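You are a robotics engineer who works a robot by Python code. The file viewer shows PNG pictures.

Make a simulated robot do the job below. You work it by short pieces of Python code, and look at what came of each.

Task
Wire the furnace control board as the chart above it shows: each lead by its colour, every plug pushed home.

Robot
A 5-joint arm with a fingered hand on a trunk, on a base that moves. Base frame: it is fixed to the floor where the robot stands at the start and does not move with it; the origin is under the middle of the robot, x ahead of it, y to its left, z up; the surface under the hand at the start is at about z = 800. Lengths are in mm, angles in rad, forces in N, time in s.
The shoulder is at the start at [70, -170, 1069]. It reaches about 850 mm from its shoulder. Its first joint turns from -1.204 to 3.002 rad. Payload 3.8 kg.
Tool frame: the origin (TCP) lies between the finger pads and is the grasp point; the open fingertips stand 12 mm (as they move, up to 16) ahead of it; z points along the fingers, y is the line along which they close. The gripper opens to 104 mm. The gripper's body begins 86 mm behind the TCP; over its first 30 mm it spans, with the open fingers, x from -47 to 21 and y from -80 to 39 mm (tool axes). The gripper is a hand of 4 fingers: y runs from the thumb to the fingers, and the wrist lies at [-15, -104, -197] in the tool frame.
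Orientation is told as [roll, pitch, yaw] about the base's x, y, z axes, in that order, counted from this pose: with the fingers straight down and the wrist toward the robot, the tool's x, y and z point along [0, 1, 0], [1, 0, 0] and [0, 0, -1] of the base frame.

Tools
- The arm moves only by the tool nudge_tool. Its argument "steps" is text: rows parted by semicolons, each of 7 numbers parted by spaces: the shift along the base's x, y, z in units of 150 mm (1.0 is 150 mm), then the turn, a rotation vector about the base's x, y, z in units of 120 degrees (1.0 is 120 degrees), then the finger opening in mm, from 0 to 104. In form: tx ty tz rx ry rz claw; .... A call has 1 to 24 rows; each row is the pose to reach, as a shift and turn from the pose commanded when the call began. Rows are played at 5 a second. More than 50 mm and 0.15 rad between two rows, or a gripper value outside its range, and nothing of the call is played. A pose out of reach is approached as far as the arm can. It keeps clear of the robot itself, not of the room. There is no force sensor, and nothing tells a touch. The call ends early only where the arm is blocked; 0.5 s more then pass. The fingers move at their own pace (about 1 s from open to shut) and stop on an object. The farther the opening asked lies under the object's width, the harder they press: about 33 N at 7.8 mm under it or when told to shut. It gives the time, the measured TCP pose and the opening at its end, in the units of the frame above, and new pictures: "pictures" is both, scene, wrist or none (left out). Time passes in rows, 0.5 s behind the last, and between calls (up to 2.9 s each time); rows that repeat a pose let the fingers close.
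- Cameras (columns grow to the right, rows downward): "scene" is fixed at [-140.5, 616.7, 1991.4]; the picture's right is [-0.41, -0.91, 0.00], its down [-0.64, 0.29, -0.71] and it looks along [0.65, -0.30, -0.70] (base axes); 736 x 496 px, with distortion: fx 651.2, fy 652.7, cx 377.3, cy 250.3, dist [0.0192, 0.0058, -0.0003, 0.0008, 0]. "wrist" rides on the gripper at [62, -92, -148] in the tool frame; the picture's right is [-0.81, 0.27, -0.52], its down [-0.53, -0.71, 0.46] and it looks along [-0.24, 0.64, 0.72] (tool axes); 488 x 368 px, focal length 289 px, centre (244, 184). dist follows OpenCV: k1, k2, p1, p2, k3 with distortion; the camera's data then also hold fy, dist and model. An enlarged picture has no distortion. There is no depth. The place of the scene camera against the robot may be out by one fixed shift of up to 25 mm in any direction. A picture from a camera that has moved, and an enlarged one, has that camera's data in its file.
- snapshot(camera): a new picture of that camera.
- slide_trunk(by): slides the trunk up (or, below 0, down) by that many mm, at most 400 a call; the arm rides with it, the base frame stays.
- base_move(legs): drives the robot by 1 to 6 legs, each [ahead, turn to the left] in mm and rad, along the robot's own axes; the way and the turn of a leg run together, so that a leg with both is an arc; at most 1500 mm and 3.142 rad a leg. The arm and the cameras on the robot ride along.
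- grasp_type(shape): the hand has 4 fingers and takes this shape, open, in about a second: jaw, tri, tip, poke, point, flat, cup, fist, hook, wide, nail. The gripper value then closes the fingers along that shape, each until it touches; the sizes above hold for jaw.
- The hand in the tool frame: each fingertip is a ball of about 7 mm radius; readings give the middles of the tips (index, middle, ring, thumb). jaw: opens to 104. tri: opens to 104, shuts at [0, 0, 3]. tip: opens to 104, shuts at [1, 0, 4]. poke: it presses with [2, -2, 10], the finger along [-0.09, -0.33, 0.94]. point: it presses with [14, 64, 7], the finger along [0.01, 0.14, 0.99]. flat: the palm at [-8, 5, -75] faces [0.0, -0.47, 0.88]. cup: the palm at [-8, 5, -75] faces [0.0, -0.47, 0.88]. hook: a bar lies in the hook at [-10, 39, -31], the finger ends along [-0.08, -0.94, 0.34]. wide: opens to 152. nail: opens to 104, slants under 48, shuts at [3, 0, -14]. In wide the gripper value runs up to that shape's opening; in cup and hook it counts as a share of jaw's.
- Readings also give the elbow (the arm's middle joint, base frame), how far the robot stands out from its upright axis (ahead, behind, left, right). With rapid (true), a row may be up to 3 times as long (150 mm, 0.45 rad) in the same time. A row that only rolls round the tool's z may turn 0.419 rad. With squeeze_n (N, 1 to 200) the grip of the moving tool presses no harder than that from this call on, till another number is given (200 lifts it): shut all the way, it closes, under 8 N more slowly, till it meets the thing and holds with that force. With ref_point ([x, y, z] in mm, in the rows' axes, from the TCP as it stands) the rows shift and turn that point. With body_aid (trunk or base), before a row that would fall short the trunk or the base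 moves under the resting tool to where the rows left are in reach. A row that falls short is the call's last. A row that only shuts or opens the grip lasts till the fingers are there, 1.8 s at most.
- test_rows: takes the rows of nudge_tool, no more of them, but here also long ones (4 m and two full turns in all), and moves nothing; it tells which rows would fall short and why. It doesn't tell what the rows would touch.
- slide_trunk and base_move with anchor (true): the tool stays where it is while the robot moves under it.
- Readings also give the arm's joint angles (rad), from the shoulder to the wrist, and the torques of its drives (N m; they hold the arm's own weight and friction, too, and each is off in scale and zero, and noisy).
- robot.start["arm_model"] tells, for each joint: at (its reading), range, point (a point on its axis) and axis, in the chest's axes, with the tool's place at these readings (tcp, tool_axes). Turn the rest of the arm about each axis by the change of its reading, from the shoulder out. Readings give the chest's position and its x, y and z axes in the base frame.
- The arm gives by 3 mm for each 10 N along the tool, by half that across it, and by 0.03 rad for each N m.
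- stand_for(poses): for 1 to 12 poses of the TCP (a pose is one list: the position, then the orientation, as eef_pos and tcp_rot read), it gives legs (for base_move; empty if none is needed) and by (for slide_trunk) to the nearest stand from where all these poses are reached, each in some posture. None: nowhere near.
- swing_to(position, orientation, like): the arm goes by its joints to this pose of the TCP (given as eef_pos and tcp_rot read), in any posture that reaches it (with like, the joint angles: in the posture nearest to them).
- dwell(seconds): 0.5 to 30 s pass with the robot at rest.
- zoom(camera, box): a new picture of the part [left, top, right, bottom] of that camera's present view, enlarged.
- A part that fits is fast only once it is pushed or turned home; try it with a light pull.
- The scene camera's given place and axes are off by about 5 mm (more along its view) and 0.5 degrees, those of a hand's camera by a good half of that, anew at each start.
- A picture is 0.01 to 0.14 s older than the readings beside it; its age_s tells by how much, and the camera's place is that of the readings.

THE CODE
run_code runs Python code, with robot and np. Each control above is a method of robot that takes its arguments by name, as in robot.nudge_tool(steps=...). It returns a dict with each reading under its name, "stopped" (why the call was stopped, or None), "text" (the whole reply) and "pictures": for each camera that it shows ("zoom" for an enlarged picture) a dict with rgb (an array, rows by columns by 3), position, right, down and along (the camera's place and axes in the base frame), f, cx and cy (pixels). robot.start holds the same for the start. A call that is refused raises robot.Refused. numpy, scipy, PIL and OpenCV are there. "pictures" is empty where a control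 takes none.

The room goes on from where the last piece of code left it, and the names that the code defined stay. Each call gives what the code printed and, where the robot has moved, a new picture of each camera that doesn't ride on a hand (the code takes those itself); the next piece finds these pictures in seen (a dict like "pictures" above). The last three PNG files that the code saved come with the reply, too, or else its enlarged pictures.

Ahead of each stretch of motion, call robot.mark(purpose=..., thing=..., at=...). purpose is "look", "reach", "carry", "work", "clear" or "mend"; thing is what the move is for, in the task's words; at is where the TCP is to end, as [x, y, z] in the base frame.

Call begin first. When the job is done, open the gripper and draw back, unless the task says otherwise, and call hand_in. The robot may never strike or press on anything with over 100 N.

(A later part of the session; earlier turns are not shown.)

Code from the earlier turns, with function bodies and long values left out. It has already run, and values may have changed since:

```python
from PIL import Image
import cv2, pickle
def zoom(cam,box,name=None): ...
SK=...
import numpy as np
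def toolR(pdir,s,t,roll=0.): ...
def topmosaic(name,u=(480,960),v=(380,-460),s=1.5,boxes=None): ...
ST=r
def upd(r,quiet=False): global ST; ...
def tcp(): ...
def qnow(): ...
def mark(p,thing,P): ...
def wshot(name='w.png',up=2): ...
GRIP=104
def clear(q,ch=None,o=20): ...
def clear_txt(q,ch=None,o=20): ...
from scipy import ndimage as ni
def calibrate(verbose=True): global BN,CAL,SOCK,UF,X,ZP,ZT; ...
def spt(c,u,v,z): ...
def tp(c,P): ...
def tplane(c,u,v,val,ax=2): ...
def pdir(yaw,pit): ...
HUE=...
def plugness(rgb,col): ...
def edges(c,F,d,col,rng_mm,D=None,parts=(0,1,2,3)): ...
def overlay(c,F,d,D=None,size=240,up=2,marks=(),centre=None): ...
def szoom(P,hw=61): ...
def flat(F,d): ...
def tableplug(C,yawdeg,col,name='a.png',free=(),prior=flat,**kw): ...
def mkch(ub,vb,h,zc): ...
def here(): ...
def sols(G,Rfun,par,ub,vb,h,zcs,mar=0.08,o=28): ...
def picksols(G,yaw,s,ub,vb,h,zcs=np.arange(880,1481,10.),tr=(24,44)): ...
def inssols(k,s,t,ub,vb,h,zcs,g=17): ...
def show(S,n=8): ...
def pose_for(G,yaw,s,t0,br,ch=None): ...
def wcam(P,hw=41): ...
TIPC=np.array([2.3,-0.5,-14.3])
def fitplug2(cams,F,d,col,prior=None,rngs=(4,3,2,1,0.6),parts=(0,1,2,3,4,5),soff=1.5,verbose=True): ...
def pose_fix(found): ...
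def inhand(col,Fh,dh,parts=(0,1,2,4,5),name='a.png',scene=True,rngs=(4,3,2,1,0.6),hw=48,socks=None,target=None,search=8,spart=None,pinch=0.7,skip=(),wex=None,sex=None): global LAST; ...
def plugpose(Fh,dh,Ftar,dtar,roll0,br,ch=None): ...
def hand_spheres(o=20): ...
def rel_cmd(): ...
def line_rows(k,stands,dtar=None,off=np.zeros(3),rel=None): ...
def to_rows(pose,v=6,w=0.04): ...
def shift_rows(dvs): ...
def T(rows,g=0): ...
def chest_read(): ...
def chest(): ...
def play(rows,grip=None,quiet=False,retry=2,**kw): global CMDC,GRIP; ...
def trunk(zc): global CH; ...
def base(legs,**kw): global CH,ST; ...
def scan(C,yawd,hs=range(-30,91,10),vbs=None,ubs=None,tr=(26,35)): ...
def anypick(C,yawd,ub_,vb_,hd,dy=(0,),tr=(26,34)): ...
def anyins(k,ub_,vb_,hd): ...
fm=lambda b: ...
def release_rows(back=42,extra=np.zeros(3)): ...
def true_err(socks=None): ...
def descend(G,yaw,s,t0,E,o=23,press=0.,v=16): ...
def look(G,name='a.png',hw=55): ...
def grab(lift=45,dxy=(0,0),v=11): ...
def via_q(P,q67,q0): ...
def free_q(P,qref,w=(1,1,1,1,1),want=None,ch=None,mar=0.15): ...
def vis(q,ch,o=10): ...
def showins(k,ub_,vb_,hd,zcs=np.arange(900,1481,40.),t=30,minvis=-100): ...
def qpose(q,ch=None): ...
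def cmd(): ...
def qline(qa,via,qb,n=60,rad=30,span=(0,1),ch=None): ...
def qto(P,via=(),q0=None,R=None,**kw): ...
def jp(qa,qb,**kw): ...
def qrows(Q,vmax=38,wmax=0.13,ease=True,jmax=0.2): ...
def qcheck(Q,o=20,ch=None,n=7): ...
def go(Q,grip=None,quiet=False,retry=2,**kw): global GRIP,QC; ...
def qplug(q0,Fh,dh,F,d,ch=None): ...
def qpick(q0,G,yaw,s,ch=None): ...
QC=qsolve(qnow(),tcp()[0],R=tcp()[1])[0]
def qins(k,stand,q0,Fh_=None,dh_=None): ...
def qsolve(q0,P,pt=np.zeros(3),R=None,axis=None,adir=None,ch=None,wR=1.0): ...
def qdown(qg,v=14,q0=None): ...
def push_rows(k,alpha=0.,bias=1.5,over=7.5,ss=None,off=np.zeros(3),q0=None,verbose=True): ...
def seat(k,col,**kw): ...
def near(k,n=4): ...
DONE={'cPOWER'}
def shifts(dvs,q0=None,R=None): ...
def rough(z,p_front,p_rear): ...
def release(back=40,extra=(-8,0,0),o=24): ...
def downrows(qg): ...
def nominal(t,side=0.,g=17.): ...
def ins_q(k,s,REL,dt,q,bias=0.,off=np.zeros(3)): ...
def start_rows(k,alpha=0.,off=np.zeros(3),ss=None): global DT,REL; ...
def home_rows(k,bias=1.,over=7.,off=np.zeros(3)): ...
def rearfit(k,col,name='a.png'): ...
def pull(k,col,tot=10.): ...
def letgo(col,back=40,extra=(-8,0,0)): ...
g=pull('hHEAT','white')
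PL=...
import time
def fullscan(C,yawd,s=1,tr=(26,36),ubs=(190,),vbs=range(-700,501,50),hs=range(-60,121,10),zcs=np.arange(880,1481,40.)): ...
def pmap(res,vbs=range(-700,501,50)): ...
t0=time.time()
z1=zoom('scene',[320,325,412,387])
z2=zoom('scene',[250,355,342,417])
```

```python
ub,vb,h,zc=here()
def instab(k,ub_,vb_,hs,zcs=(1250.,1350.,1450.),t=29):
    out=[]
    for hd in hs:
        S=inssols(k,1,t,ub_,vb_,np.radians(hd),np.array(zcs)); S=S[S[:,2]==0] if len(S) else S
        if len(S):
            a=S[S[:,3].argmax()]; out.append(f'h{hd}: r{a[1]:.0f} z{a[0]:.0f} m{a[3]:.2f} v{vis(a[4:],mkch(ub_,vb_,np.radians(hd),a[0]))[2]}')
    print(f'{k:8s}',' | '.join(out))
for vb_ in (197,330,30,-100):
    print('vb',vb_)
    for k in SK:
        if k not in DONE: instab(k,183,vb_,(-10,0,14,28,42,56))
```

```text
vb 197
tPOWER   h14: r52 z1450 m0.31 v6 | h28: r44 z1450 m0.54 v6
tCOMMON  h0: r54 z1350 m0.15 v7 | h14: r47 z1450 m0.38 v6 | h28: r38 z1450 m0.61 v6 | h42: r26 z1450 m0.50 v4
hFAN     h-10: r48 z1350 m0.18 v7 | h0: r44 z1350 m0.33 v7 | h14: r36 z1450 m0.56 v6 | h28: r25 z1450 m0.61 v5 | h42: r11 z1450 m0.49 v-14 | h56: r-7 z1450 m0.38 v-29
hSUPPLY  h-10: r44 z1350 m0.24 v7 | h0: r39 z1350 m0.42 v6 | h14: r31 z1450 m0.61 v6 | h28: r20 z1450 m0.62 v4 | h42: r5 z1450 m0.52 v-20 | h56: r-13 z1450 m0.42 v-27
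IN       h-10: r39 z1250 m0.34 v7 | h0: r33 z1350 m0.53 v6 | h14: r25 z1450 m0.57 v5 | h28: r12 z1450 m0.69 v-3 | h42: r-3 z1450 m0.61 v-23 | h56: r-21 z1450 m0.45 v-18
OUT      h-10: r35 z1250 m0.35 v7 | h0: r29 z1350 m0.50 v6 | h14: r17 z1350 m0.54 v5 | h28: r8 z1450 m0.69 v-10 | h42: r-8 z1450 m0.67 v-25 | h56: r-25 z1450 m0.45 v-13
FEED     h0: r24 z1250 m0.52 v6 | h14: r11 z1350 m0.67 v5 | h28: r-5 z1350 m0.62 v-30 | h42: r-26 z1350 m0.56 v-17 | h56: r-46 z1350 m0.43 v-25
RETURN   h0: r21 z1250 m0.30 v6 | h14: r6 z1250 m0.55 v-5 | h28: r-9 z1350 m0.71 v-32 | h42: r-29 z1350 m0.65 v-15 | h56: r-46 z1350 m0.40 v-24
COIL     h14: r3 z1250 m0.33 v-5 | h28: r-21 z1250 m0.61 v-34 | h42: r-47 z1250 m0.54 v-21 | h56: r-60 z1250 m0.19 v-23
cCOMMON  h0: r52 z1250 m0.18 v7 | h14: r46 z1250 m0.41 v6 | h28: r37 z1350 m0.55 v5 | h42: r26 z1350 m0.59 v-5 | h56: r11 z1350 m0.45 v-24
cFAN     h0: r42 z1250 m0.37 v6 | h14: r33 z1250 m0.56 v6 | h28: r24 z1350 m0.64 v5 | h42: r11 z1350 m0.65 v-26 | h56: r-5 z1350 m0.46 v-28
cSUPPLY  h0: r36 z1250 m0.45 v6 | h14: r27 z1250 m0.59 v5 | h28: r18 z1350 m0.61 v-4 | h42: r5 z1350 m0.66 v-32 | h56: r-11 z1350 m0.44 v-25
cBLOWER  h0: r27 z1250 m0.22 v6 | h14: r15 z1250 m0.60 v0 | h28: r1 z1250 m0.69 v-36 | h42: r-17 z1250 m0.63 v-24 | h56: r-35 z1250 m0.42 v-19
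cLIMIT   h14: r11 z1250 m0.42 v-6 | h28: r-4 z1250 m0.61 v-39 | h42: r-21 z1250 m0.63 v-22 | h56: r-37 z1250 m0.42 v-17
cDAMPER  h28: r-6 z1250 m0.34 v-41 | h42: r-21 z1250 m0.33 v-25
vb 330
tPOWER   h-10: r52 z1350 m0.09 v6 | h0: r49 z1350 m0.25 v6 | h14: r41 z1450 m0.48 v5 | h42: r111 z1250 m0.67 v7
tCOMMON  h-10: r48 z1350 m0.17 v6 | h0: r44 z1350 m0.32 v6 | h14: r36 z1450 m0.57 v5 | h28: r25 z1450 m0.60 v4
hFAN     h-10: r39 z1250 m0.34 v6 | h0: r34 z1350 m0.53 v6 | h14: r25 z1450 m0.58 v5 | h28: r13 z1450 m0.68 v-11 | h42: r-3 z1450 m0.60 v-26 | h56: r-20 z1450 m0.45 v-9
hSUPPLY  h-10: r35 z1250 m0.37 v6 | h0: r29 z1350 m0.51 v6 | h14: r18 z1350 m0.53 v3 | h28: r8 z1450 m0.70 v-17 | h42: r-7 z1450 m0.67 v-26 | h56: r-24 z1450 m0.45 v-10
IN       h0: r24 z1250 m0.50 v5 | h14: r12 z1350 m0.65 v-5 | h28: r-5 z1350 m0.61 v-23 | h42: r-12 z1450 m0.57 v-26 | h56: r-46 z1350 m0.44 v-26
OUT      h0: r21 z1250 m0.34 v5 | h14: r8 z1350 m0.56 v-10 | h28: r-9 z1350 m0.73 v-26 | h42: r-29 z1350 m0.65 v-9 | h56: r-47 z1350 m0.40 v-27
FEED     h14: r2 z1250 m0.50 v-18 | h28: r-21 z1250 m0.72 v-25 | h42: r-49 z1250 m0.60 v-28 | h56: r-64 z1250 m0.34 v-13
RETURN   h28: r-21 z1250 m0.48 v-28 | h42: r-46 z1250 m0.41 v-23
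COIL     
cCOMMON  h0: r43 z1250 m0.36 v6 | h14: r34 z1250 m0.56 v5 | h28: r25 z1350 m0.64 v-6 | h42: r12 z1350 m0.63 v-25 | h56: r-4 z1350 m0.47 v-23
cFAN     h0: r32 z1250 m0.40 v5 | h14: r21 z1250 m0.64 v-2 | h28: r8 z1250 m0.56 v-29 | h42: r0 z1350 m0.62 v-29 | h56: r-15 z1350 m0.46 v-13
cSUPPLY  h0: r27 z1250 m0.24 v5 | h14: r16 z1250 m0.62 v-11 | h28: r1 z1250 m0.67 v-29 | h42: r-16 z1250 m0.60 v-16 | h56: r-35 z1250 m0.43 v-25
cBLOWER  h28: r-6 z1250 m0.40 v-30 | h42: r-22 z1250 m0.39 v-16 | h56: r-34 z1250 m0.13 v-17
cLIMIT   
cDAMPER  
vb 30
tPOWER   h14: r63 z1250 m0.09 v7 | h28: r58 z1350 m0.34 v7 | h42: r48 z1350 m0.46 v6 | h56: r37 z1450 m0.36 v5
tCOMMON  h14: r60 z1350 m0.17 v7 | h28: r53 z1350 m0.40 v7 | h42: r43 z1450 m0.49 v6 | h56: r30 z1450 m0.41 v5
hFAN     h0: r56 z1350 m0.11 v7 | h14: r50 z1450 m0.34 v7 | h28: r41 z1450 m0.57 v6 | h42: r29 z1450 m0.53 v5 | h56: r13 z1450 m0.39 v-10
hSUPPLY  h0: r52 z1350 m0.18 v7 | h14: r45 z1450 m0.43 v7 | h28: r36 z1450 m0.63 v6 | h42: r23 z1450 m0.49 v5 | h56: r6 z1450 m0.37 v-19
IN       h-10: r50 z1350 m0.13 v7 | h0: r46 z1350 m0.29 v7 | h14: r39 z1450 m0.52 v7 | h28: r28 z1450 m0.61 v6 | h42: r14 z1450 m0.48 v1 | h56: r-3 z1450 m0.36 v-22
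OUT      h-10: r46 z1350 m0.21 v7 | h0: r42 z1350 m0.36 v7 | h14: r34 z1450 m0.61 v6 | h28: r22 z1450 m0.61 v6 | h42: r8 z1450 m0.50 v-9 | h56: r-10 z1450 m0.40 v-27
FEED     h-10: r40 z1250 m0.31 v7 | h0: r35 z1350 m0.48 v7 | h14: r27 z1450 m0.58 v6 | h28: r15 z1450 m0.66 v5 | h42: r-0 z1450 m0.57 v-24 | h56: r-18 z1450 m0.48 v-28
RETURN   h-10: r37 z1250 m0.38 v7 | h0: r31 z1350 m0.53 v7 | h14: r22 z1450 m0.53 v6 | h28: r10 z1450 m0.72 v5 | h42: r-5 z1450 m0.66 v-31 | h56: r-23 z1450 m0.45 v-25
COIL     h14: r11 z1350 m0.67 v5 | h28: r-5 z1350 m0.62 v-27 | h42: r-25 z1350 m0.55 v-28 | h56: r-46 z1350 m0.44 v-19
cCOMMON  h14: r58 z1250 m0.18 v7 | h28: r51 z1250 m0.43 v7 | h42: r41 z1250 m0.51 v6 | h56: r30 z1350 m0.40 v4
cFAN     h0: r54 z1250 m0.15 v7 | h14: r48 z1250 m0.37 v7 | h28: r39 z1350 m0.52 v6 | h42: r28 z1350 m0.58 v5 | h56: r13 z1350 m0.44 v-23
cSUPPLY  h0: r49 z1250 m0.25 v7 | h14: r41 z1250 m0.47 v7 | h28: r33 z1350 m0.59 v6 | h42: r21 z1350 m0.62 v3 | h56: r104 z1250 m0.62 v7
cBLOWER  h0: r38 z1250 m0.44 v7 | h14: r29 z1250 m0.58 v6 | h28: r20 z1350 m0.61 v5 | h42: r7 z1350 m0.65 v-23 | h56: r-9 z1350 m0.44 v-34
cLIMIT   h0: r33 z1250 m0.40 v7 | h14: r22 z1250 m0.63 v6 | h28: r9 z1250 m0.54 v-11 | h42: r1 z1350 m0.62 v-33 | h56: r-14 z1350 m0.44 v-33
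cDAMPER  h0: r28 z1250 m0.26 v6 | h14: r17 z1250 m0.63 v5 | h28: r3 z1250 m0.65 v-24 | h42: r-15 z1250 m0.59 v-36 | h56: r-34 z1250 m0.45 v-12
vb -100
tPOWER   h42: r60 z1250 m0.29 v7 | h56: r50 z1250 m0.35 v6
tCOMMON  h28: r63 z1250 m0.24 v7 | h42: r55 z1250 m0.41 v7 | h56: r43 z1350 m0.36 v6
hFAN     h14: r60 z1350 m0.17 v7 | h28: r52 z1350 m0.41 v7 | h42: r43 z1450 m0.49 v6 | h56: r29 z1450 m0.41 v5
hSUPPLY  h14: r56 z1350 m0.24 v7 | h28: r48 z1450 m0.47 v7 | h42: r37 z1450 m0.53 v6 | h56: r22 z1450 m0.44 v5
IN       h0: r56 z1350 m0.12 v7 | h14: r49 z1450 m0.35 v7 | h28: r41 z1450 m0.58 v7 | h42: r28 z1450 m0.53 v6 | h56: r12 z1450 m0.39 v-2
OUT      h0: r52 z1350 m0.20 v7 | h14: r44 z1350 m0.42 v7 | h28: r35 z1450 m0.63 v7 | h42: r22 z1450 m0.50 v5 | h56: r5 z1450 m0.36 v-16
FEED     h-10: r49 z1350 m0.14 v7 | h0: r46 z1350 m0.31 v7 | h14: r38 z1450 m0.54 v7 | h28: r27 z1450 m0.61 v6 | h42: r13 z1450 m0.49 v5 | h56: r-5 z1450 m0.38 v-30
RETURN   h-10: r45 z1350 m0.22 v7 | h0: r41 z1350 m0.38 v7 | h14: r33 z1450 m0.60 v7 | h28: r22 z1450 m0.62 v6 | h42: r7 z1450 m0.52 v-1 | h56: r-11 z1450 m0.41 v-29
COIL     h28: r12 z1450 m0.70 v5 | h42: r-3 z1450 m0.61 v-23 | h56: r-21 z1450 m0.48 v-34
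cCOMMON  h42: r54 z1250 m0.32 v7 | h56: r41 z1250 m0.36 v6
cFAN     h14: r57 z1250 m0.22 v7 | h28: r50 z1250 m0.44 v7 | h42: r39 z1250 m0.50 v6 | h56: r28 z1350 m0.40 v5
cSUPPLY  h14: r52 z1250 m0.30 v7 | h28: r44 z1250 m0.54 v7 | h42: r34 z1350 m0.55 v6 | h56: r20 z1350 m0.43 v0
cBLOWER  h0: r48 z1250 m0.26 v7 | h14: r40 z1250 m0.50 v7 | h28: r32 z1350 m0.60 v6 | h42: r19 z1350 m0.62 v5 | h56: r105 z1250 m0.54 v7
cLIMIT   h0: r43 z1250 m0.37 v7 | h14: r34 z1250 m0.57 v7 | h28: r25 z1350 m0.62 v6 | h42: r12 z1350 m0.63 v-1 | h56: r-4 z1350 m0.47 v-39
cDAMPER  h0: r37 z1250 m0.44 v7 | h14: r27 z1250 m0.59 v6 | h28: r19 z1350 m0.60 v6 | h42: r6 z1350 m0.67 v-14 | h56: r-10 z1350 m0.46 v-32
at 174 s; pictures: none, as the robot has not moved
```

```python
def yawfor(G,t,ch,s=1,o=24):
    """plug headings pickable at G with tilt t (branch 0, wrist toward the robot)"""
    c,Rc=ch; h_=np.arctan2(Rc[1,0],Rc[0,0])
    S=sols(np.r_[G[:2],806.],lambda y:toolR(y,s,np.radians(t)),np.radians(np.arange(-30,190,3.)),c[0],c[1],h_,np.array([c[2]]),o=o)
    S=S[S[:,2]==0] if len(S) else S
    return S
def yawmap(ch,ts=(30,-30)):
    print('      '+''.join(f'{v:>11d}' for v in range(300,-401,-100)))
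    for u in (850,750,650,560):
        line=f'u{u}: '
        for v in range(300,-401,-100):
            o=[]
            for t in ts:
                S=yawfor([u,v],t,ch); o.append('%3.0f'%S[S[:,3].argmax(),1] if len(S) else '  -')
            line+='   '+'/'.join(o)+' '
        print(line)
for zc_ in (1300,1400): print(zc_); yawmap(mkch(ub,vb,h,zc_))
print('h28'); yawmap(mkch(ub,vb,np.radians(28),1300))
print('vb30'); yawmap(mkch(ub,30,h,1300))
```

```text
1300
              300        200        100          0       -100       -200       -300       -400
u850:     79/150     68/139     57/128     46/116     34/104     22/ 92     12/  -      -/  - 
u750:     82/154     71/143     60/131     49/119     37/105     22/ 89      3/ 72      -/ 62 
u650:     85/  -     73/145     64/134     55/124     49/114     49/102     40/ 55      -/ 28 
u560:      -/  -     74/145     68/137     67/132     79/145     85/164     74/ 64      -/133 
1400
              300        200        100          0       -100       -200       -300       -400
u850:      -/  -     68/139     59/129     49/119      -/109      -/  -      -/  -      -/  - 
u750:     80/152     71/142     62/132     52/122     43/111     32/100      -/ 87      -/  - 
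u650:     82/154     73/144     65/135     57/126     50/118     42/109     29/ 94      -/ 73 
u560:     82/  -     74/144     68/137     64/132     61/128     57/126     47/118      -/ 96 
h28
              300        200        100          0       -100       -200       -300       -400
u850:     75/146     65/135     54/124     42/110     27/ 94      6/ 76     -8/  -      -/  - 
u750:     80/152     70/141     61/130     54/119     54/104     22/ 46      -/ 25      -/  - 
u650:     85/157     77/147     73/140     84/146     98/176     92/ 75     75/157      -/ 78 
u560:     89/160     82/152     85/150    108/179    118/  -    110/ 61     90/174      -/  - 
vb30
              300        200        100          0       -100       -200       -300       -400
u850:      -/  -     85/157     75/147     65/136     54/124     42/113     31/100      -/ 88 
u750:      -/  -     89/  -     78/150     67/139     56/127     45/114     32/100      -/ 84 
u650:      -/  -      -/  -     81/153     70/141     61/130     53/120     49/110      -/ 94 
u560:      -/  -      -/  -      -/  -     72/142     66/135     69/132     83/156      -/163
at 174 s; pictures: none, as the robot has not moved
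```

```python
def hscan(C,yawd,s=1,hs=range(-10,61,7),tr=(-42,38),ub_=None,vb_=None):
    G=np.r_[C[:2],806.]
    for hd in hs:
        S=picksols(G,np.radians(yawd),s,ub_ or ub,vb if vb_ is None else vb_,np.radians(hd),np.arange(900,1481,40.),tr)
        if len(S): print(f'  h{hd}:',' '.join(f"z{a[0]:.0f}/t{a[1]:.0f}{'ab'[int(a[2])]}/m{a[3]:.1f}/q2={a[5]:.1f}" for a in S[np.unique(np.linspace(0,len(S)-1,min(6,len(S))).astype(int))]))
for k in ('G2','G1','R1'): print(k); hscan(*PL[k])
for k in ('Y2','K2','P1','P2'): print(k); hscan(*PL[k]); print(' vb30'); hscan(*PL[k],vb_=30)
```

```text
G2
  h-3: z900/t-24b/m0.2/q2=2.4 z940/t-23b/m0.2/q2=2.3 z980/t-26b/m0.3/q2=2.3 z1020/t-34b/m0.2/q2=2.1
  h4: z1060/t6b/m0.1/q2=2.5 z1100/t-7b/m0.3/q2=2.3
  h11: z1180/t-10b/m0.1/q2=2.1
  h39: z1340/t-34a/m0.1/q2=1.0
  h46: z1380/t-38a/m0.2/q2=0.8
  h53: z1420/t-40a/m0.3/q2=0.6
  h60: z1420/t-30a/m0.2/q2=0.6
G1
  h-3: z900/t-9b/m0.1/q2=2.5 z940/t-7b/m0.1/q2=2.4 z980/t-9b/m0.2/q2=2.4 z1020/t-15b/m0.2/q2=2.3 z1060/t-30b/m0.4/q2=2.1
  h4: z1060/t20b/m0.1/q2=2.5 z1100/t9b/m0.2/q2=2.4 z1140/t-14b/m0.3/q2=2.1
  h46: z1380/t-31a/m0.1/q2=0.8
  h53: z1420/t-34a/m0.3/q2=0.6
  h60: z1420/t-27a/m0.2/q2=0.6
R1
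  h11: z900/t-13b/m0.1/q2=2.4 z940/t-12b/m0.2/q2=2.4 z980/t-14b/m0.2/q2=2.4 z1020/t-22b/m0.2/q2=2.3
  h18: z900/t23b/m0.1/q2=2.5 z940/t24b/m0.1/q2=2.5 z980/t23b/m0.1/q2=2.5 z1020/t19b/m0.1/q2=2.4 z1060/t13b/m0.2/q2=2.4 z1100/t2b/m0.3/q2=2.3
  h25: z1100/t31b/m0.1/q2=2.3 z1140/t19b/m0.1/q2=2.3 z1180/t-1b/m0.1/q2=2.1
  h39: z1300/t-38a/m0.2/q2=1.0
  h46: z1340/t-35a/m0.2/q2=0.9
  h53: z1380/t-34a/m0.2/q2=0.8
  h60: z1380/t-23a/m0.1/q2=0.9 z1420/t-33a/m0.3/q2=0.7
Y2
  h4: z900/t-32b/m0.1/q2=2.4 z940/t-32b/m0.2/q2=2.4 z980/t-31b/m0.1/q2=2.4 z1020/t-27b/m0.1/q2=2.5
 vb30
  h18: z1060/t-26b/m0.2/q2=2.4
  h25: z1140/t-36b/m0.2/q2=2.1
K2
  h11: z940/t-37b/m0.1/q2=2.1 z980/t-32b/m0.2/q2=2.1
  h25: z1060/t-42b/m0.1/q2=1.7
 vb30
  h11: z1060/t-24b/m0.3/q2=2.2
  h18: z1140/t-26b/m0.1/q2=2.1
P1
  h4: z1260/t21a/m0.2/q2=0.7
 vb30
P2
  h4: z1300/t27a/m0.1/q2=0.6
 vb30
  h-10: z1380/t-5a/m0.1/q2=0.2
  h-3: z1380/t7a/m0.2/q2=0.3
  h18: z1380/t37a/m0.1/q2=0.5
at 174 s; pictures: none, as the robot has not moved
```

```python
TIPN=np.array([2.3,-0.5,-14.3]); TIPT=np.array([0.3,0,4.3])
def cordpose(G,yawd,seed,ch=None,tip=None):
    y=np.radians(yawd); q,e=qsolve(seed,G,pt=TIPT if tip is None else tip,axis=np.array([0,1.,0]),adir=np.array([np.sin(y),-np.cos(y),0]),ch=ch)
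    R=qpose(q,ch)[1]; return q,round(float(np.degrees(np.arcsin(R[:,2]@pdir(y,0)))),1),round(e,2)
pts=[spt(z1,*p,804) for p in [(400,170),(440,183),(480,196),(520,211),(555,228)]]; print(np.round(pts,1))
print('yellow far',spt(z1,410,150,805),spt(z1,470,123,803),'near',spt(z1,490,260,803),spt(z1,530,235,803))
Gc=np.r_[pts[2][:2],806.]
for y in (20,25,30,35):
    q,t,e=cordpose(Gc,y,np.array([0.1,0.3,1.5,-0.6,1.5])); print(y,q.round(2),t,e,clear_txt(q,o=18),np.sort(clear(q,None,18)[:,0])[:6].round(0))
```

```text
[[743.8  -8.9 804. ]
 [732.3 -13.4 804. ]
 [720.9 -17.8 804. ]
 [709.  -21.7 804. ]
 [697.8 -24.1 804. ]]
yellow far [746.05  -15.465 805.   ] [741.194 -35.301 803.   ] near [704.141  -4.098 803.   ] [701.784 -18.088 803.   ]
20 [-0.05  0.45  1.8  -1.38  1.65] 20.3 42.88 {'table': (18, 0)} [19. 24. 25. 36. 36. 36.]
25 [-0.09  0.46  1.81 -1.28  1.62] 23.2 36.36 {'table': (18, 0)} [18. 23. 24. 34. 34. 34.]
30 [-0.13  0.47  1.82 -1.17  1.6 ] 25.8 29.09 {'table': (17, 0)} [18. 22. 24. 31. 32. 33.]
35 [-0.17  0.48  1.82 -1.07  1.57] 28.2 21.13 {'table': (16, 0)} [17. 20. 23. 29. 29. 31.]
at 174 s; pictures: none, as the robot has not moved
```

```python
def cordscan(G,yaws,zcs=np.arange(1060,1481,60.),h_=None,vb_=None,tr=(-48,50)):
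    global TIPC
    TIPC=TIPT
    try:
        for y in yaws:
            S=picksols(np.r_[G[:2],806.],np.radians(y),1,ub,vb if vb_ is None else vb_,h if h_ is None else np.radians(h_),zcs,tr)
            print(f'  yaw{y}:',' '.join(f"z{a[0]:.0f}/t{a[1]:.0f}{'ab'[int(a[2])]}/m{a[3]:.1f}/q7={a[8]:.1f}" for a in S))
    finally: TIPC=TIPN
cordscan(Gc,(25,30,35,40,45,50))
print('apex'); ap=[spt(z1,*p,806) for p in [(222,185),(232,162),(255,147),(285,143),(325,149),(360,158)]]; print(np.round(ap,1))
cordscan(ap[3],(50,60,70,80),zcs=np.array([1300.,1400]))
print('yellow far',[spt(z1,*p,807).round(1) for p in [(280,212),(310,197),(350,178),(390,160)]])
```

```text
yaw25: z1060/t44a/m0.1/q7=2.0
  yaw30: z1120/t27a/m0.2/q7=1.6 z1120/t37a/m0.2/q7=1.8
  yaw35: z1120/t16a/m0.1/q7=1.3 z1120/t46a/m0.2/q7=2.1 z1060/t47b/m0.1/q7=-2.9
  yaw40: z1120/t49a/m0.2/q7=2.2 z1180/t17a/m0.4/q7=1.3 z1180/t42a/m0.4/q7=1.9 z1120/t38b/m0.1/q7=-2.8
  yaw45: z1120/t50a/m0.3/q7=2.3 z1180/t11a/m0.3/q7=1.2 z1180/t47a/m0.4/q7=2.0 z1240/t18a/m0.5/q7=1.3 z1240/t41a/m0.6/q7=1.8
  yaw50: z1120/t49a/m0.3/q7=2.4 z1180/t6a/m0.3/q7=1.0 z1240/t11a/m0.5/q7=1.2 z1300/t19a/m0.7/q7=1.3 z1360/t30a/m0.8/q7=1.4 z1420/t37a/m0.8/q7=1.4 z1480/t37a/m0.5/q7=1.3
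apex
[[776.   30.4 806. ]
 [779.6  22.8 806. ]
 [778.6  14.5 806. ]
 [773.3   7.7 806. ]
 [763.5   1.4 806. ]
 [754.   -3.1 806. ]]
  yaw50: z1300/t24a/m0.8/q7=1.2 z1400/t34a/m0.7/q7=1.3
  yaw60: z1300/t11a/m0.8/q7=0.9 z1400/t16a/m0.7/q7=0.9
  yaw70: z1300/t3a/m0.7/q7=0.7 z1400/t7a/m0.7/q7=0.7
  yaw80: z1300/t-4a/m0.7/q7=0.4 z1400/t-1a/m0.7/q7=0.5
yellow far [array([756.7,  26.4, 807. ]), array([754.2,  16.9, 807. ]), array([750.6,   4.4, 807. ]), array([746.7,  -7.9, 807. ])]
at 174 s; pictures: none, as the robot has not moved
```

```python
QC=qsolve(qnow(),*[tcp()[0]+[1,0,-1.5]],R=tcp()[1])[0]; QC[3]=max(QC[3],-2.005); print(QC)
Gc=np.array([773.3+2.2,7.7-2.0,806.5]); qg,t,e=cordpose(Gc,51,np.array([0.1,0.3,1.5,-0.9,1.2])); print(qg,t,e)
Pg,Rg=qpose(qg); qh=qsolve(qg,Pg+[-8,-2,28],R=Rg)[0]
Q=jp(QC,qh,guide=[[790,90,1010],[745,20,900]],wg=3,o=18); qcheck(Q,18); rows=qrows(Q,32,0.12); print(len(rows))
mark('reach','green lead, by its cord',Pg)
r=robot.grasp_type(shape='tip'); upd(r); GRIP=104.
ok=go(rows,np.maximum(18,np.linspace(80,-40,len(rows))))
look(Gc,hw=60)
```

```text
[ 0.888  0.148  1.289 -2.005  2.003]
[ 0.036  0.382  1.645 -1.044  1.164] 21.2 0.0
margins [1.17 0.55 0.53 0.   1.  ] clear {'table': (44, 1), 'dev': (42, 1), 'wall': (73, 12)} path [(885, 129, 1035), (842, 110, 1022), (801, 88, 1001), (775, 64, 969), (759, 39, 928), (754, 17, 885), (766, 2, 838)]
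12
t 174.8 stopped: None | tcp [ 884.321  129.134 1037.2  ] open 97.4 | q [ 0.892  0.15   1.29  -2.011  2.002] | chest [ 182.69   197.526 1300.   ] h 14.04
t 177.7 tcp [764.1   3.  840.6] open 20.0 q [ 0.01  0.41  1.77 -1.14  1.2 ] meas-cmd [-2.2  0.8  2.2] [ 2.  1. -3.] dq 0.008
at 178 s; pictures: scene, a.png
```

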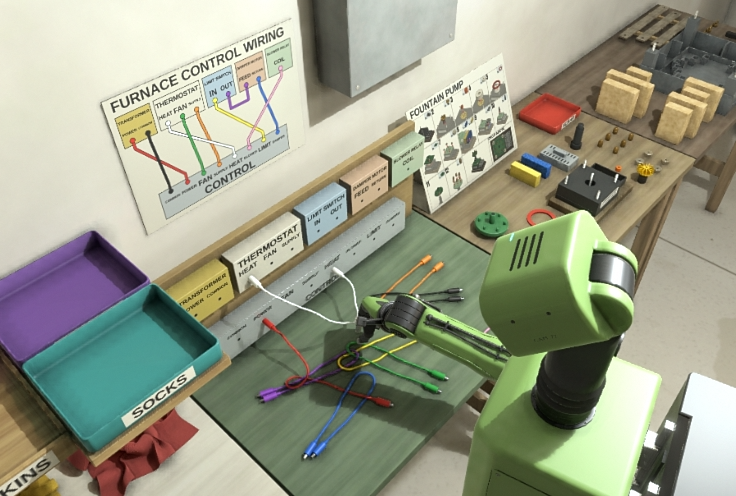

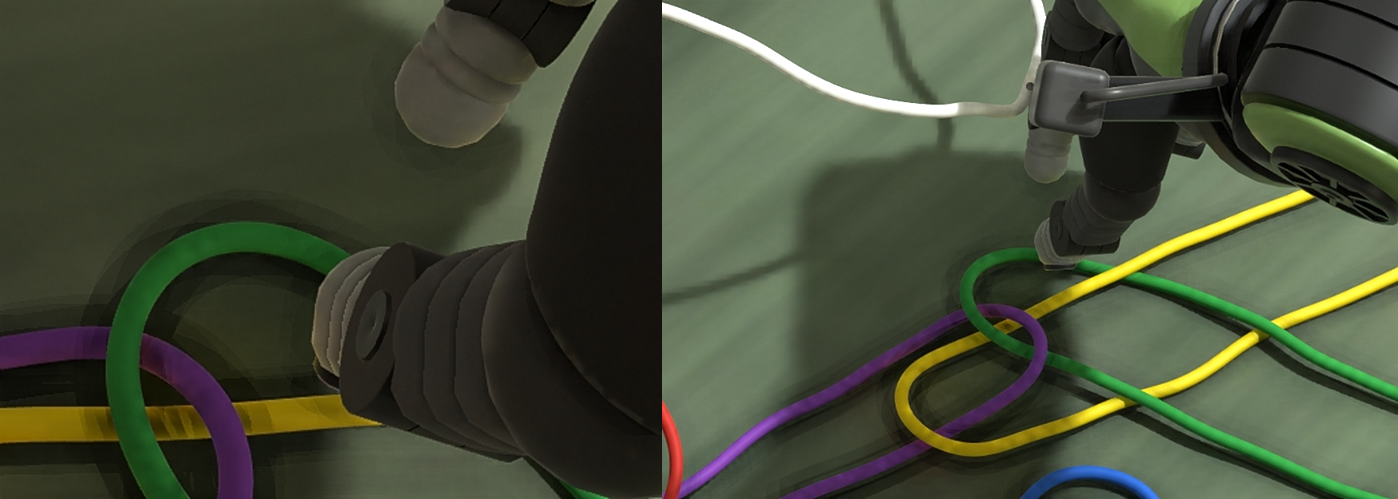

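```python
def landing(qg,name='a.png',hw=60):
    Pg,Rg=qpose(qg); ft=np.array(ST['fingertips']); E=tcp()[0]-cmd()[0]; T_=[Pg+E*[1,1,0]+Rg@ft[i] for i in (0,3)]; m=(T_[0]+T_[1])/2
    ims=[]
    for c in (wcam(m,hw),szoom(m,40)):
        im=c['rgb'].copy()
        for P in T_:
            u,v=tp(c,P); cv2.circle(im,(int(u),int(v)),int(7*c['f']/np.linalg.norm(P-c['o'])),(0,255,255),1,cv2.LINE_AA)
        u,v=tp(c,m); cv2.drawMarker(im,(int(u),int(v)),(255,0,255),0,10); ims.append(im)
    Image.fromarray(np.hstack(ims)).save(name); print(np.round(T_,1))
landing(qg)
```

```text
Traceback (most recent call last):
  File "code116", line 10, in <module>
    landing(qg)
    ~~~~~~~^^^^
  File "code116", line 9, in landing
    Image.fromarray(np.hstack(ims)).save(name); print(np.round(T_,1))
                    ~~~~~~~~~^^^^^
ValueError: all the input array dimensions except for the concatenation axis must match exactly, but along dimension 0, the array at index 0 has size 368 and the array at index 1 has size 499
at 178 s; pictures: 468_zoom.png, 469_zoom.png
```

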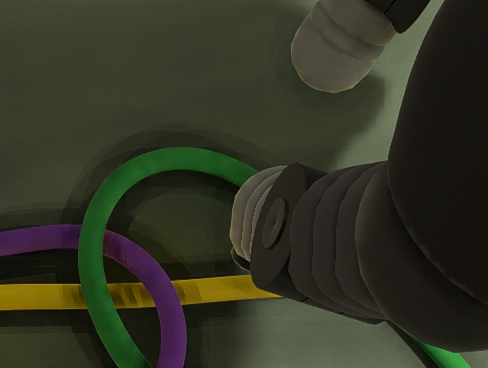

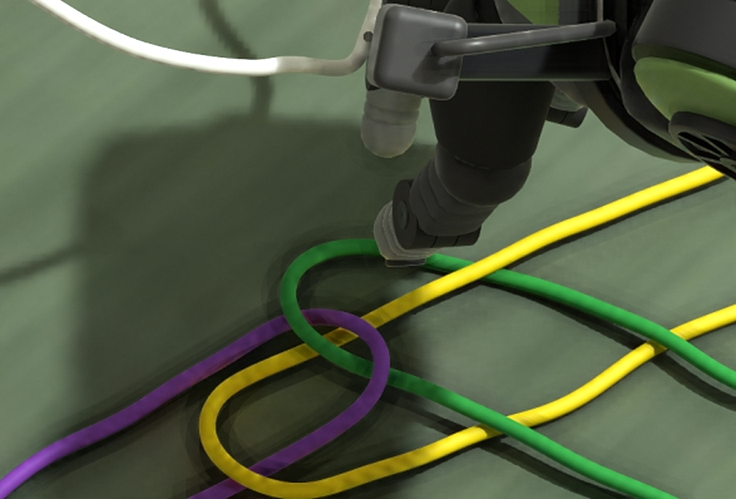

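```python
def hcat(ims,H=499): return np.hstack([cv2.resize(i,(int(round(i.shape[1]*H/i.shape[0])),H),interpolation=cv2.INTER_CUBIC) for i in ims])
def landing(qg,name='a.png',hw=60):
    Pg,Rg=qpose(qg); ft=np.array(ST['fingertips']); E=tcp()[0]-cmd()[0]; T_=[Pg+E*[1,1,0]+Rg@ft[i] for i in (0,3)]; m=(T_[0]+T_[1])/2
    ims=[]
    for c in (wcam(m,hw),szoom(m,40)):
        im=c['rgb'].copy()
        for P in T_:
            u,v=tp(c,P); cv2.circle(im,(int(u),int(v)),int(7*c['f']/np.linalg.norm(P-c['o'])),(0,255,255),1,cv2.LINE_AA)
        u,v=tp(c,m); cv2.drawMarker(im,(int(u),int(v)),(255,0,255),0,10); ims.append(im)
    Image.fromarray(hcat(ims)).save(name); print(np.round(T_,1))
landing(qg)
```

```text
[[785.   -2.4 806.7]
 [759.3  16.8 807.6]]
at 178 s; pictures: a.png
```

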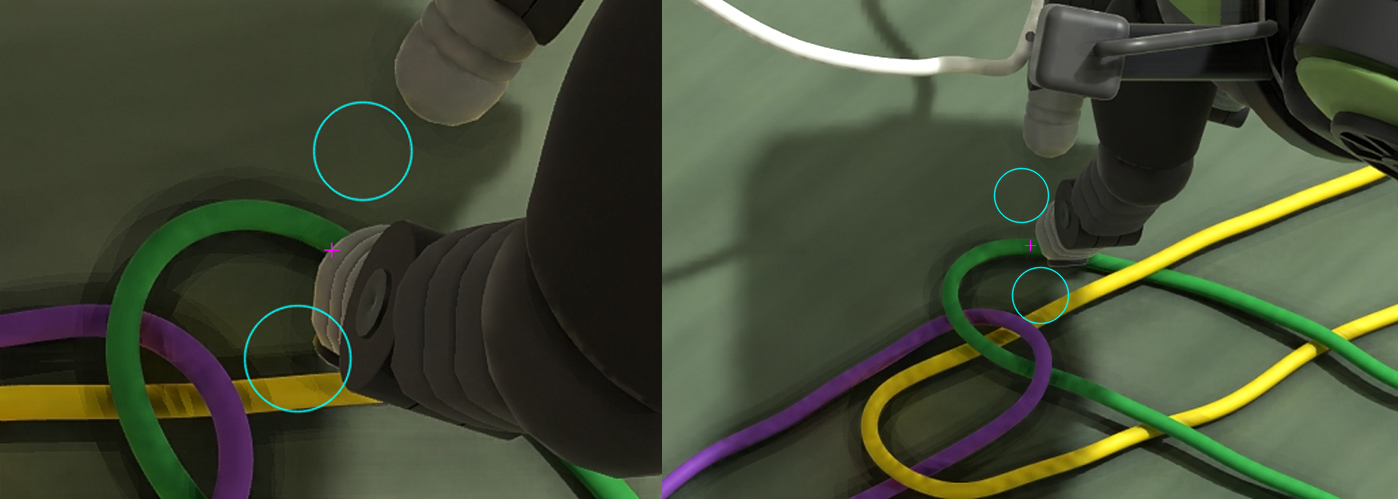

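```python
Gc2=Gc+[5,-0.5,-1.0]; qg,t,e=cordpose(Gc2,52,qg); Pg,Rg=qpose(qg)
rows=[qsolve(qg,Pg+d_,R=Rg)[0] for d_ in ([-4,-1,22],[0,0,13],[0,0,5])]+[qg]
ok=go(rows+[qg]*3,[18]*4+[0]*3,squeeze_n=6)
print(ST['fingertips']); look(Gc2,hw=50)
```

```text
t 180.5 tcp [779.5   4.6 813. ] open 0.2 q [ 0.06  0.38  1.63 -1.06  1.12] meas-cmd [0.  0.7 3.5] [-2. -6.  2.] dq 0.008
[[2.2, -0.7, 2.6], [-8.8, -3.8, -50.2], [-25.0, -7.4, -58.1], [0.2, -7.7, 5.5]]
at 181 s; pictures: scene, a.png
```

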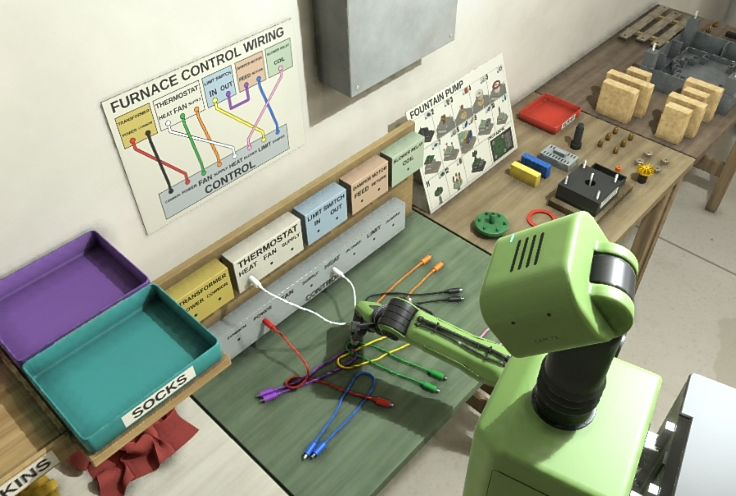

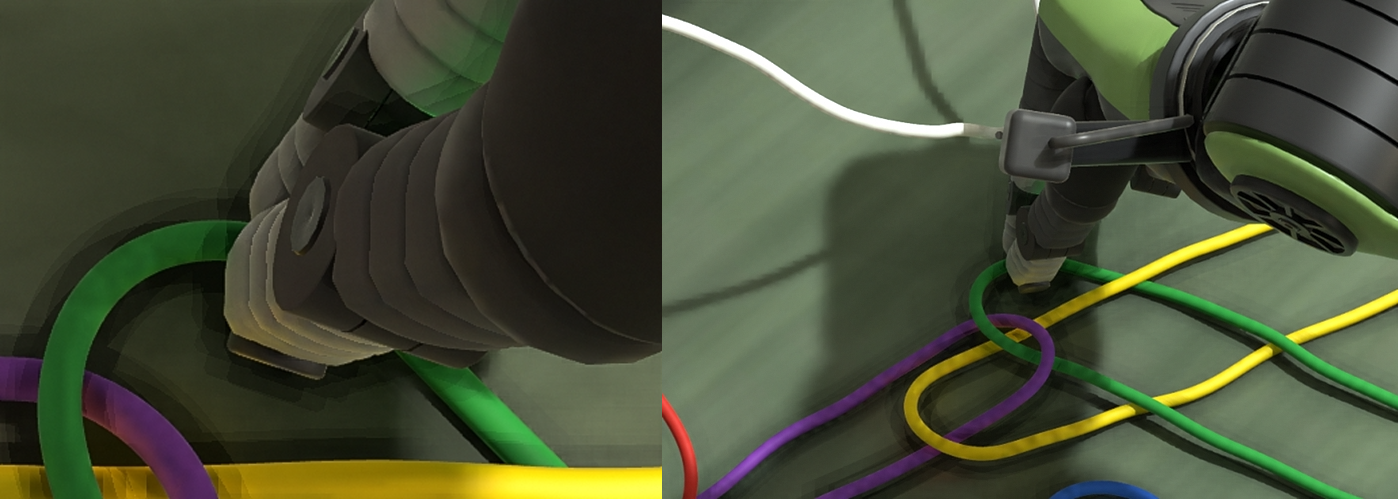

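```python
mark('carry','green lead, lifted out of the heap and laid round',[720,0,1080])
rows=shifts([[0,0,5],[-2,0,13],[-6,0,24],[-12,0,38],[-18,0,52]])
ok=go(rows,0); print(ST['fingertips']); look(tcp()[0],hw=70)
```

```text
t 182.9 tcp [760.4   1.4 864.9] open 0.2 q [ 0.02  0.43  1.84 -1.25  1.16] meas-cmd [-1.  -2.4  3.4] [-6. -5. -2.] dq 0.008
[[1.9, 4.4, 4.0], [-8.8, -4.4, -51.3], [-24.9, -6.0, -58.9], [-1.2, -4.6, 3.1]]
at 183 s; pictures: scene, a.png
```

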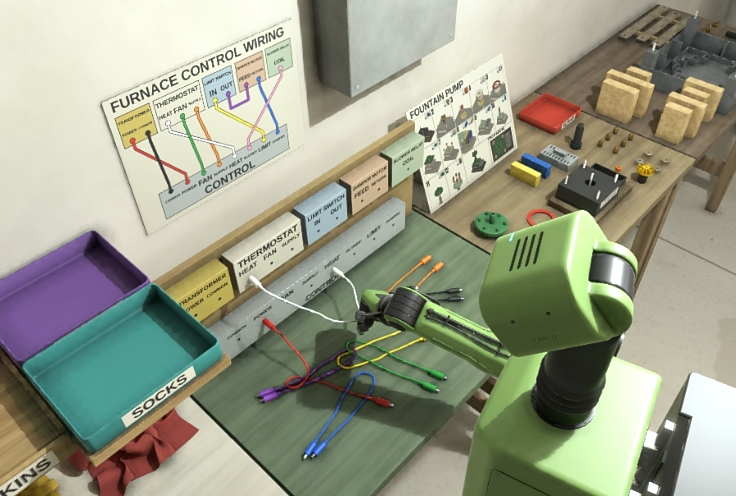

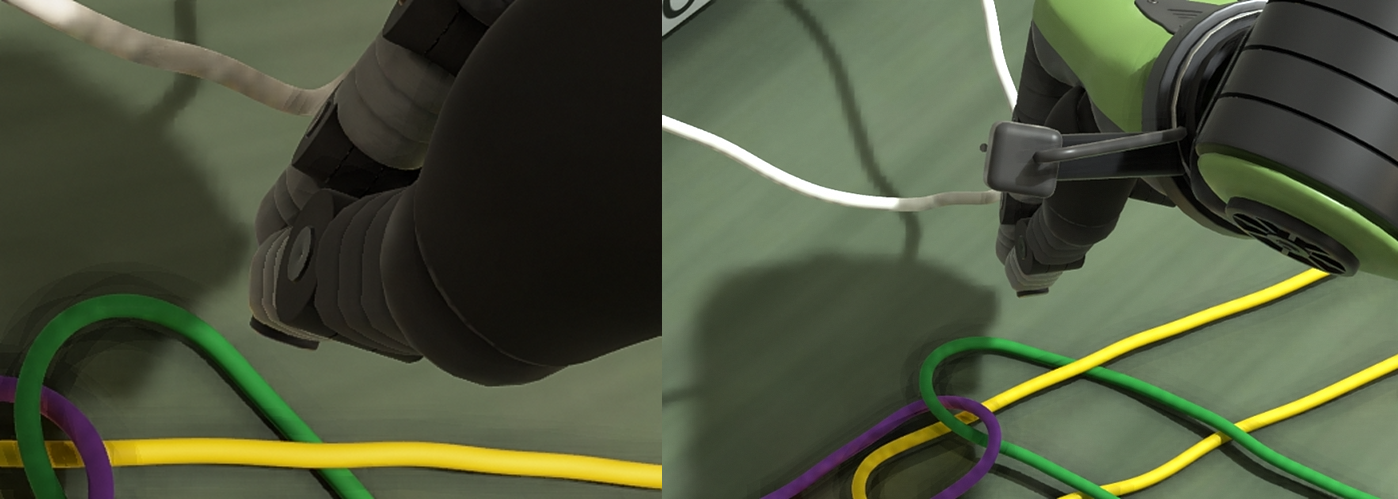

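```python
def cordmask(c,col,thr=None):
    L=plugness(c['rgb'],col); hsv=cv2.cvtColor(c['rgb'],cv2.COLOR_RGB2HSV).astype(int); h0=int(cv2.cvtColor(np.uint8([[HUE[col]]]),cv2.COLOR_RGB2HSV)[0,0,0])
    dh_=np.abs((hsv[...,0]-h0+90)%180-90); m=(dh_<10)&(hsv[...,1]>(thr or 125))&(hsv[...,2]>25)
    return cv2.morphologyEx(m.astype(np.uint8),cv2.MORPH_OPEN,np.ones((3,3)))
cw=wcam(np.array([765,20,805.]),60); cs=szoom(np.array([765,20,805.]),40)
mw,ms=cordmask(cw,'green'),cordmask(cs,'green'); dw,ds=ni.distance_transform_edt(mw),ni.distance_transform_edt(ms)
rid=np.argwhere((dw>=ni.maximum_filter(dw,7)-0.35)&(dw>dw.max()*0.55)); pts=[]
for y,x in rid:
    if all(np.hypot(x-a,y-b)>18 for a,b in pts): pts.append((x,y))
out=[]
for x,y in pts:
    zs=np.arange(798,822,0.25); P=np.array([tplane(cw,x,y,z) for z in zs]); p=tp(cs,P); v=ni.map_coordinates(ds,[p[:,1],p[:,0]],order=1)
    w_=np.maximum(v-0.6*v.max(),0); z=(zs*w_).sum()/max(w_.sum(),1e-9); out.append(np.r_[tplane(cw,x,y,z),(w_>0).sum()*0.25])
out=np.array(out); print(out[np.argsort(out[:,1])].round(1))
Image.fromarray(hcat([cw['rgb'],cs['rgb']])).save('a.png')
```

```text
[[732.8 -14.4 807.3   8.5]
 [736.  -13.7 806.8   8.5]
 [739.4 -13.1 806.    8.2]
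 [742.8 -12.2 805.5   8.2]
 [746.6 -11.7 803.2   6.8]
 [757.5  -6.1 805.6   6.8]
 [760.8  -4.8 805.1   7.8]
 [764.7  -2.8 805.3   8. ]
 [768.9  -1.2 805.3   8.2]
 [772.6   0.2 804.8   8.2]
 [776.1   1.6 804.2   8.5]
 [779.    3.9 804.8   7.8]
 [781.9   6.3 804.4   8.2]
 [784.5   8.9 803.7   8.5]
 [786.6  12.  803.1  10. ]
 [788.5  15.  801.4   9. ]
 [789.   18.7 800.9   8.5]
 [785.9  24.3 805.8  18.5]
 [735.5  29.1 810.5   5.2]
 [738.3  30.1 810.8   5.2]
 [741.1  31.  810.9   5. ]
 [778.5  31.  817.5  10.8]
 [744.4  31.6 809.4   7.5]
 [775.5  33.8 818.4   8.8]
 [773.   35.4 817.5   9.8]
 [754.6  35.9 812.4   5. ]
 [770.7  36.5 815.6   7. ]
 [758.1  36.7 812.8   5. ]
 [767.7  36.9 813.7   5.8]
 [761.   37.3 813.9   5. ]
 [764.4  37.3 814.    4.8]]
at 185 s; pictures: a.png
```

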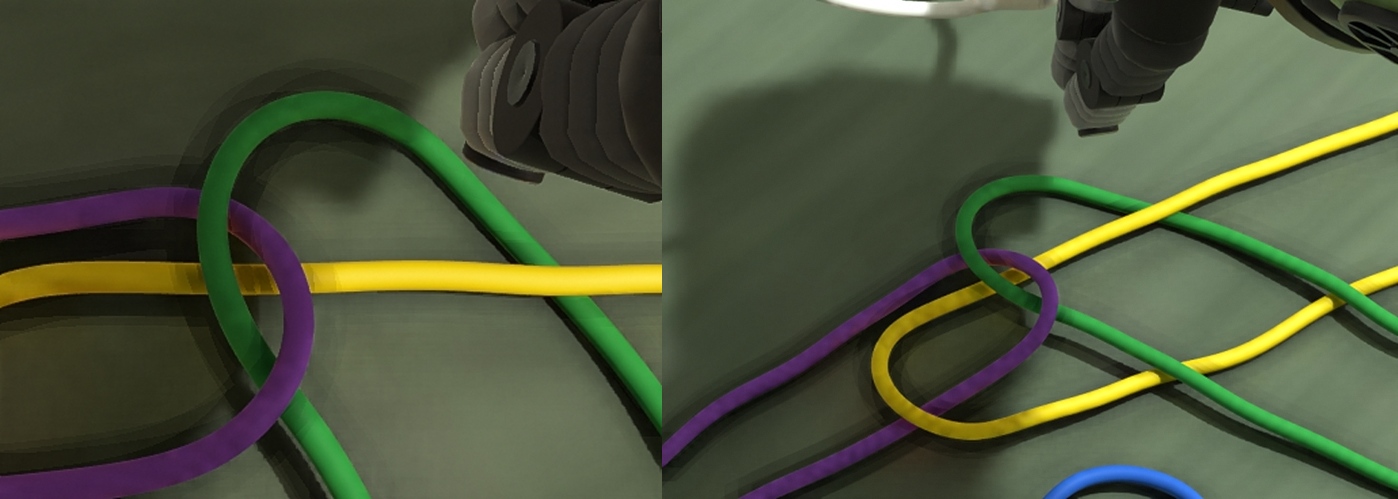

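```python
Gc=np.array([784.5+1,25.-0.5,805.5]); qg,t,e=cordpose(Gc,112,np.array([0.3,0.3,1.5,-1.3,-0.2])); print(qg,t,e)
Pg,Rg=qpose(qg); qh=qsolve(qg,Pg+[-3,0,24],R=Rg)[0]
Q=qline(QC,[],qh,n=50); qcheck(Q,18); rows=qrows(Q,30,0.135); print(len(rows))
mark('mend','green lead, pinch at the raised part of the bend',Pg)
ok=go(rows,np.minimum(18,np.linspace(10,60,len(rows))))
landing(qg)
```

```text
[ 0.143  0.266  1.589 -1.033 -0.215] -22.8 0.0
margins [1.18 0.68 0.67 0.76 1.84] clear {'table': (38, 0)} path [(761, 3, 861), (764, 7, 856), (768, 11, 852), (771, 14, 847), (774, 18, 843), (778, 21, 838), (781, 25, 833)]
11
t 188.0 tcp [780.   24.2 837.5] open 18.4 q [ 0.14  0.28  1.68 -1.12 -0.21] meas-cmd [-2.  -1.6  3.9] [-4. -5. -3.] dq 0.008
[[798.7  28.4 806.5]
 [768.4  16.3 806.9]]
at 188 s; pictures: scene, a.png
```

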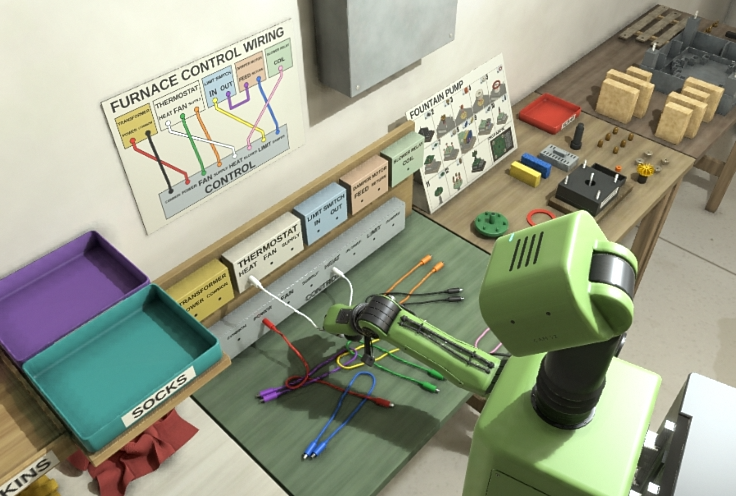

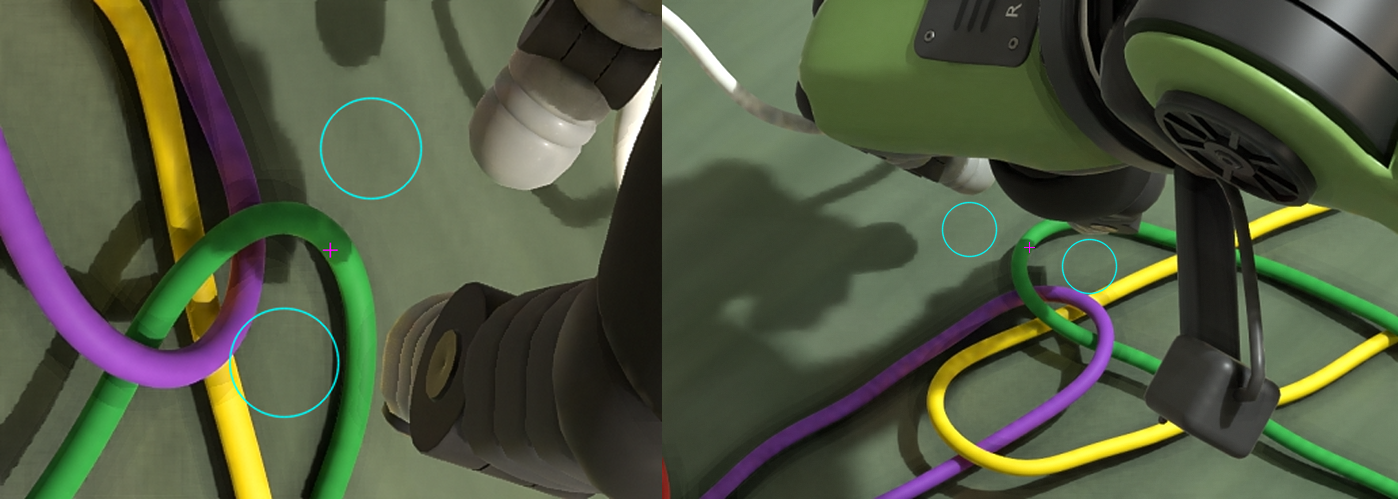

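```python
qg,t,e=cordpose(Gc+[0.5,2,0],112,qg); Pg,Rg=qpose(qg)
rows=[qsolve(qg,Pg+d_,R=Rg)[0] for d_ in ([-1,0,14],[0,0,5])]+[qg]
ok=go(rows+[qg]*3,[18]*3+[0]*3,squeeze_n=8)
print(ST['fingertips']); look(Gc,hw=50)
```

```text
t 190.2 tcp [785.9  26.7 812.4] open 0.0 q [ 0.15  0.27  1.59 -1.04 -0.21] meas-cmd [ 0.4 -1.1  2.8] [ 0. -4. -5.] dq 0.007
[[0.5, 7.7, 4.6], [-9.4, -3.6, -46.8], [-25.6, -6.2, -54.9], [0.4, -6.4, 3.7]]
at 190 s; pictures: scene, a.png
```

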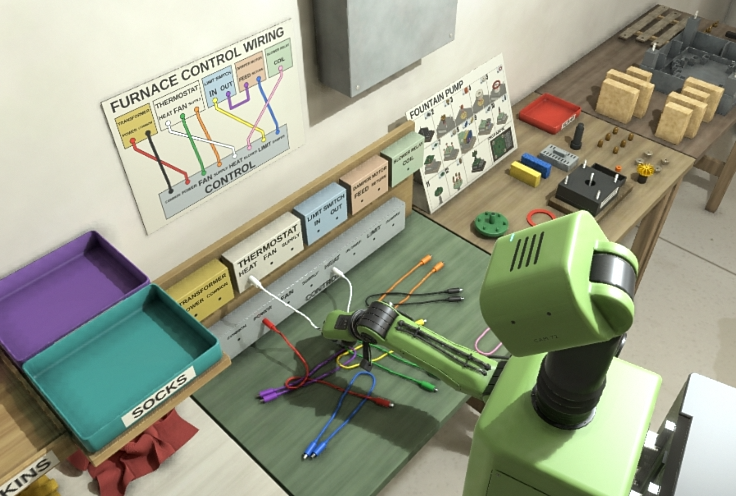

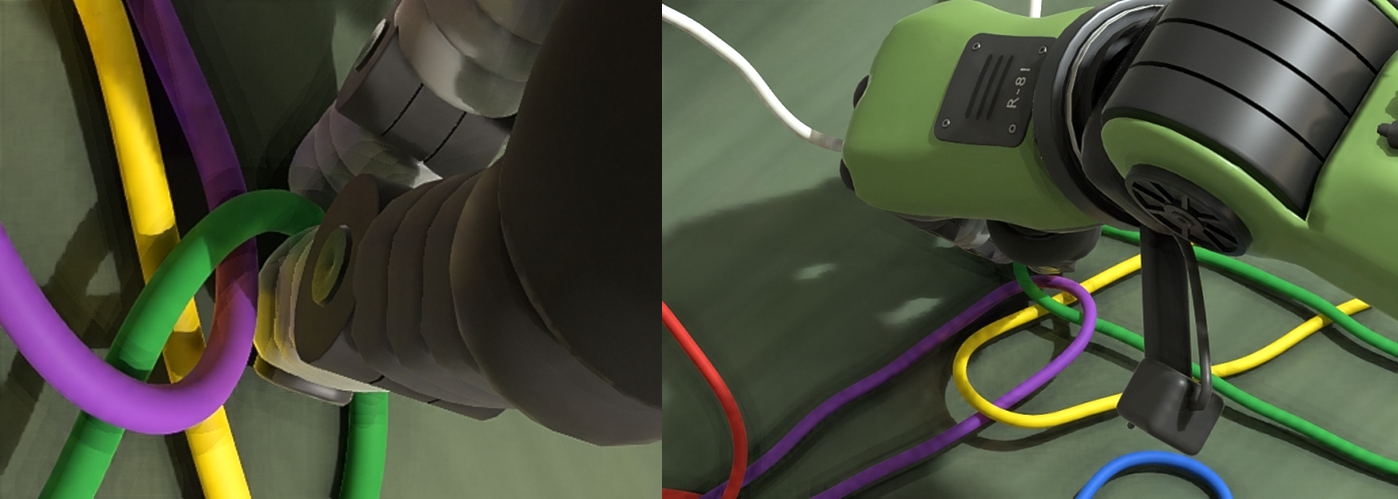

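```python
P0,R0=cmd()
qt=free_q([715,15,1085],np.array([0.4,0.35,2.0,-1.75,-0.15]),w=(0.1,0.1,0.1,1,3)); Pt,Rt=qpose(qt); print(qt,Rt.round(2))
Q=qline(QC,[P0+[-4,0,20],P0+[-35,-3,70],[735,18,980]],qt,n=90,rad=40,span=(0.25,1)); qcheck(Q,10)
rows=shifts([[0,0,4],[-1,0,10]]); i0=np.argmax([qpose(q)[0][2]>P0[2]+10 for q in Q]); rows+=qrows(Q[i0:],19,0.1); print(len(rows))
mark('carry','green lead, lifted out of the heap and laid round',Pt)
ok=go(rows,0,squeeze_n=12); print(ST['fingertips'])
z=zoom('scene',[220,220,490,440],'a.png'); wshot()
```

```text
[ 0.305  0.41   2.422 -1.88  -0.287] [[-0.27  0.91  0.3 ]
 [ 0.78  0.39 -0.49]
 [-0.57  0.1  -0.82]]
margins [1.24 0.66 0.09 0.13 2.71] clear {'table': (14, 0)} path [(785, 27, 809), (768, 26, 850), (749, 23, 894), (740, 20, 942), (733, 17, 989), (724, 16, 1037), (715, 14, 1084)]
18
t 194.6 tcp [ 713.6   14.9 1085.3] open 0.0 q [ 0.3   0.41  2.42 -1.88 -0.29] meas-cmd [-2.3 -0.1  0.8] [-1. -2.  1.] dq 0.003
[[2.6, 6.3, 5.1], [-8.8, -2.5, -58.3], [-25.4, -4.6, -65.2], [0.3, -9.4, 4.3]]
at 195 s; pictures: scene, a.png, w.png
```

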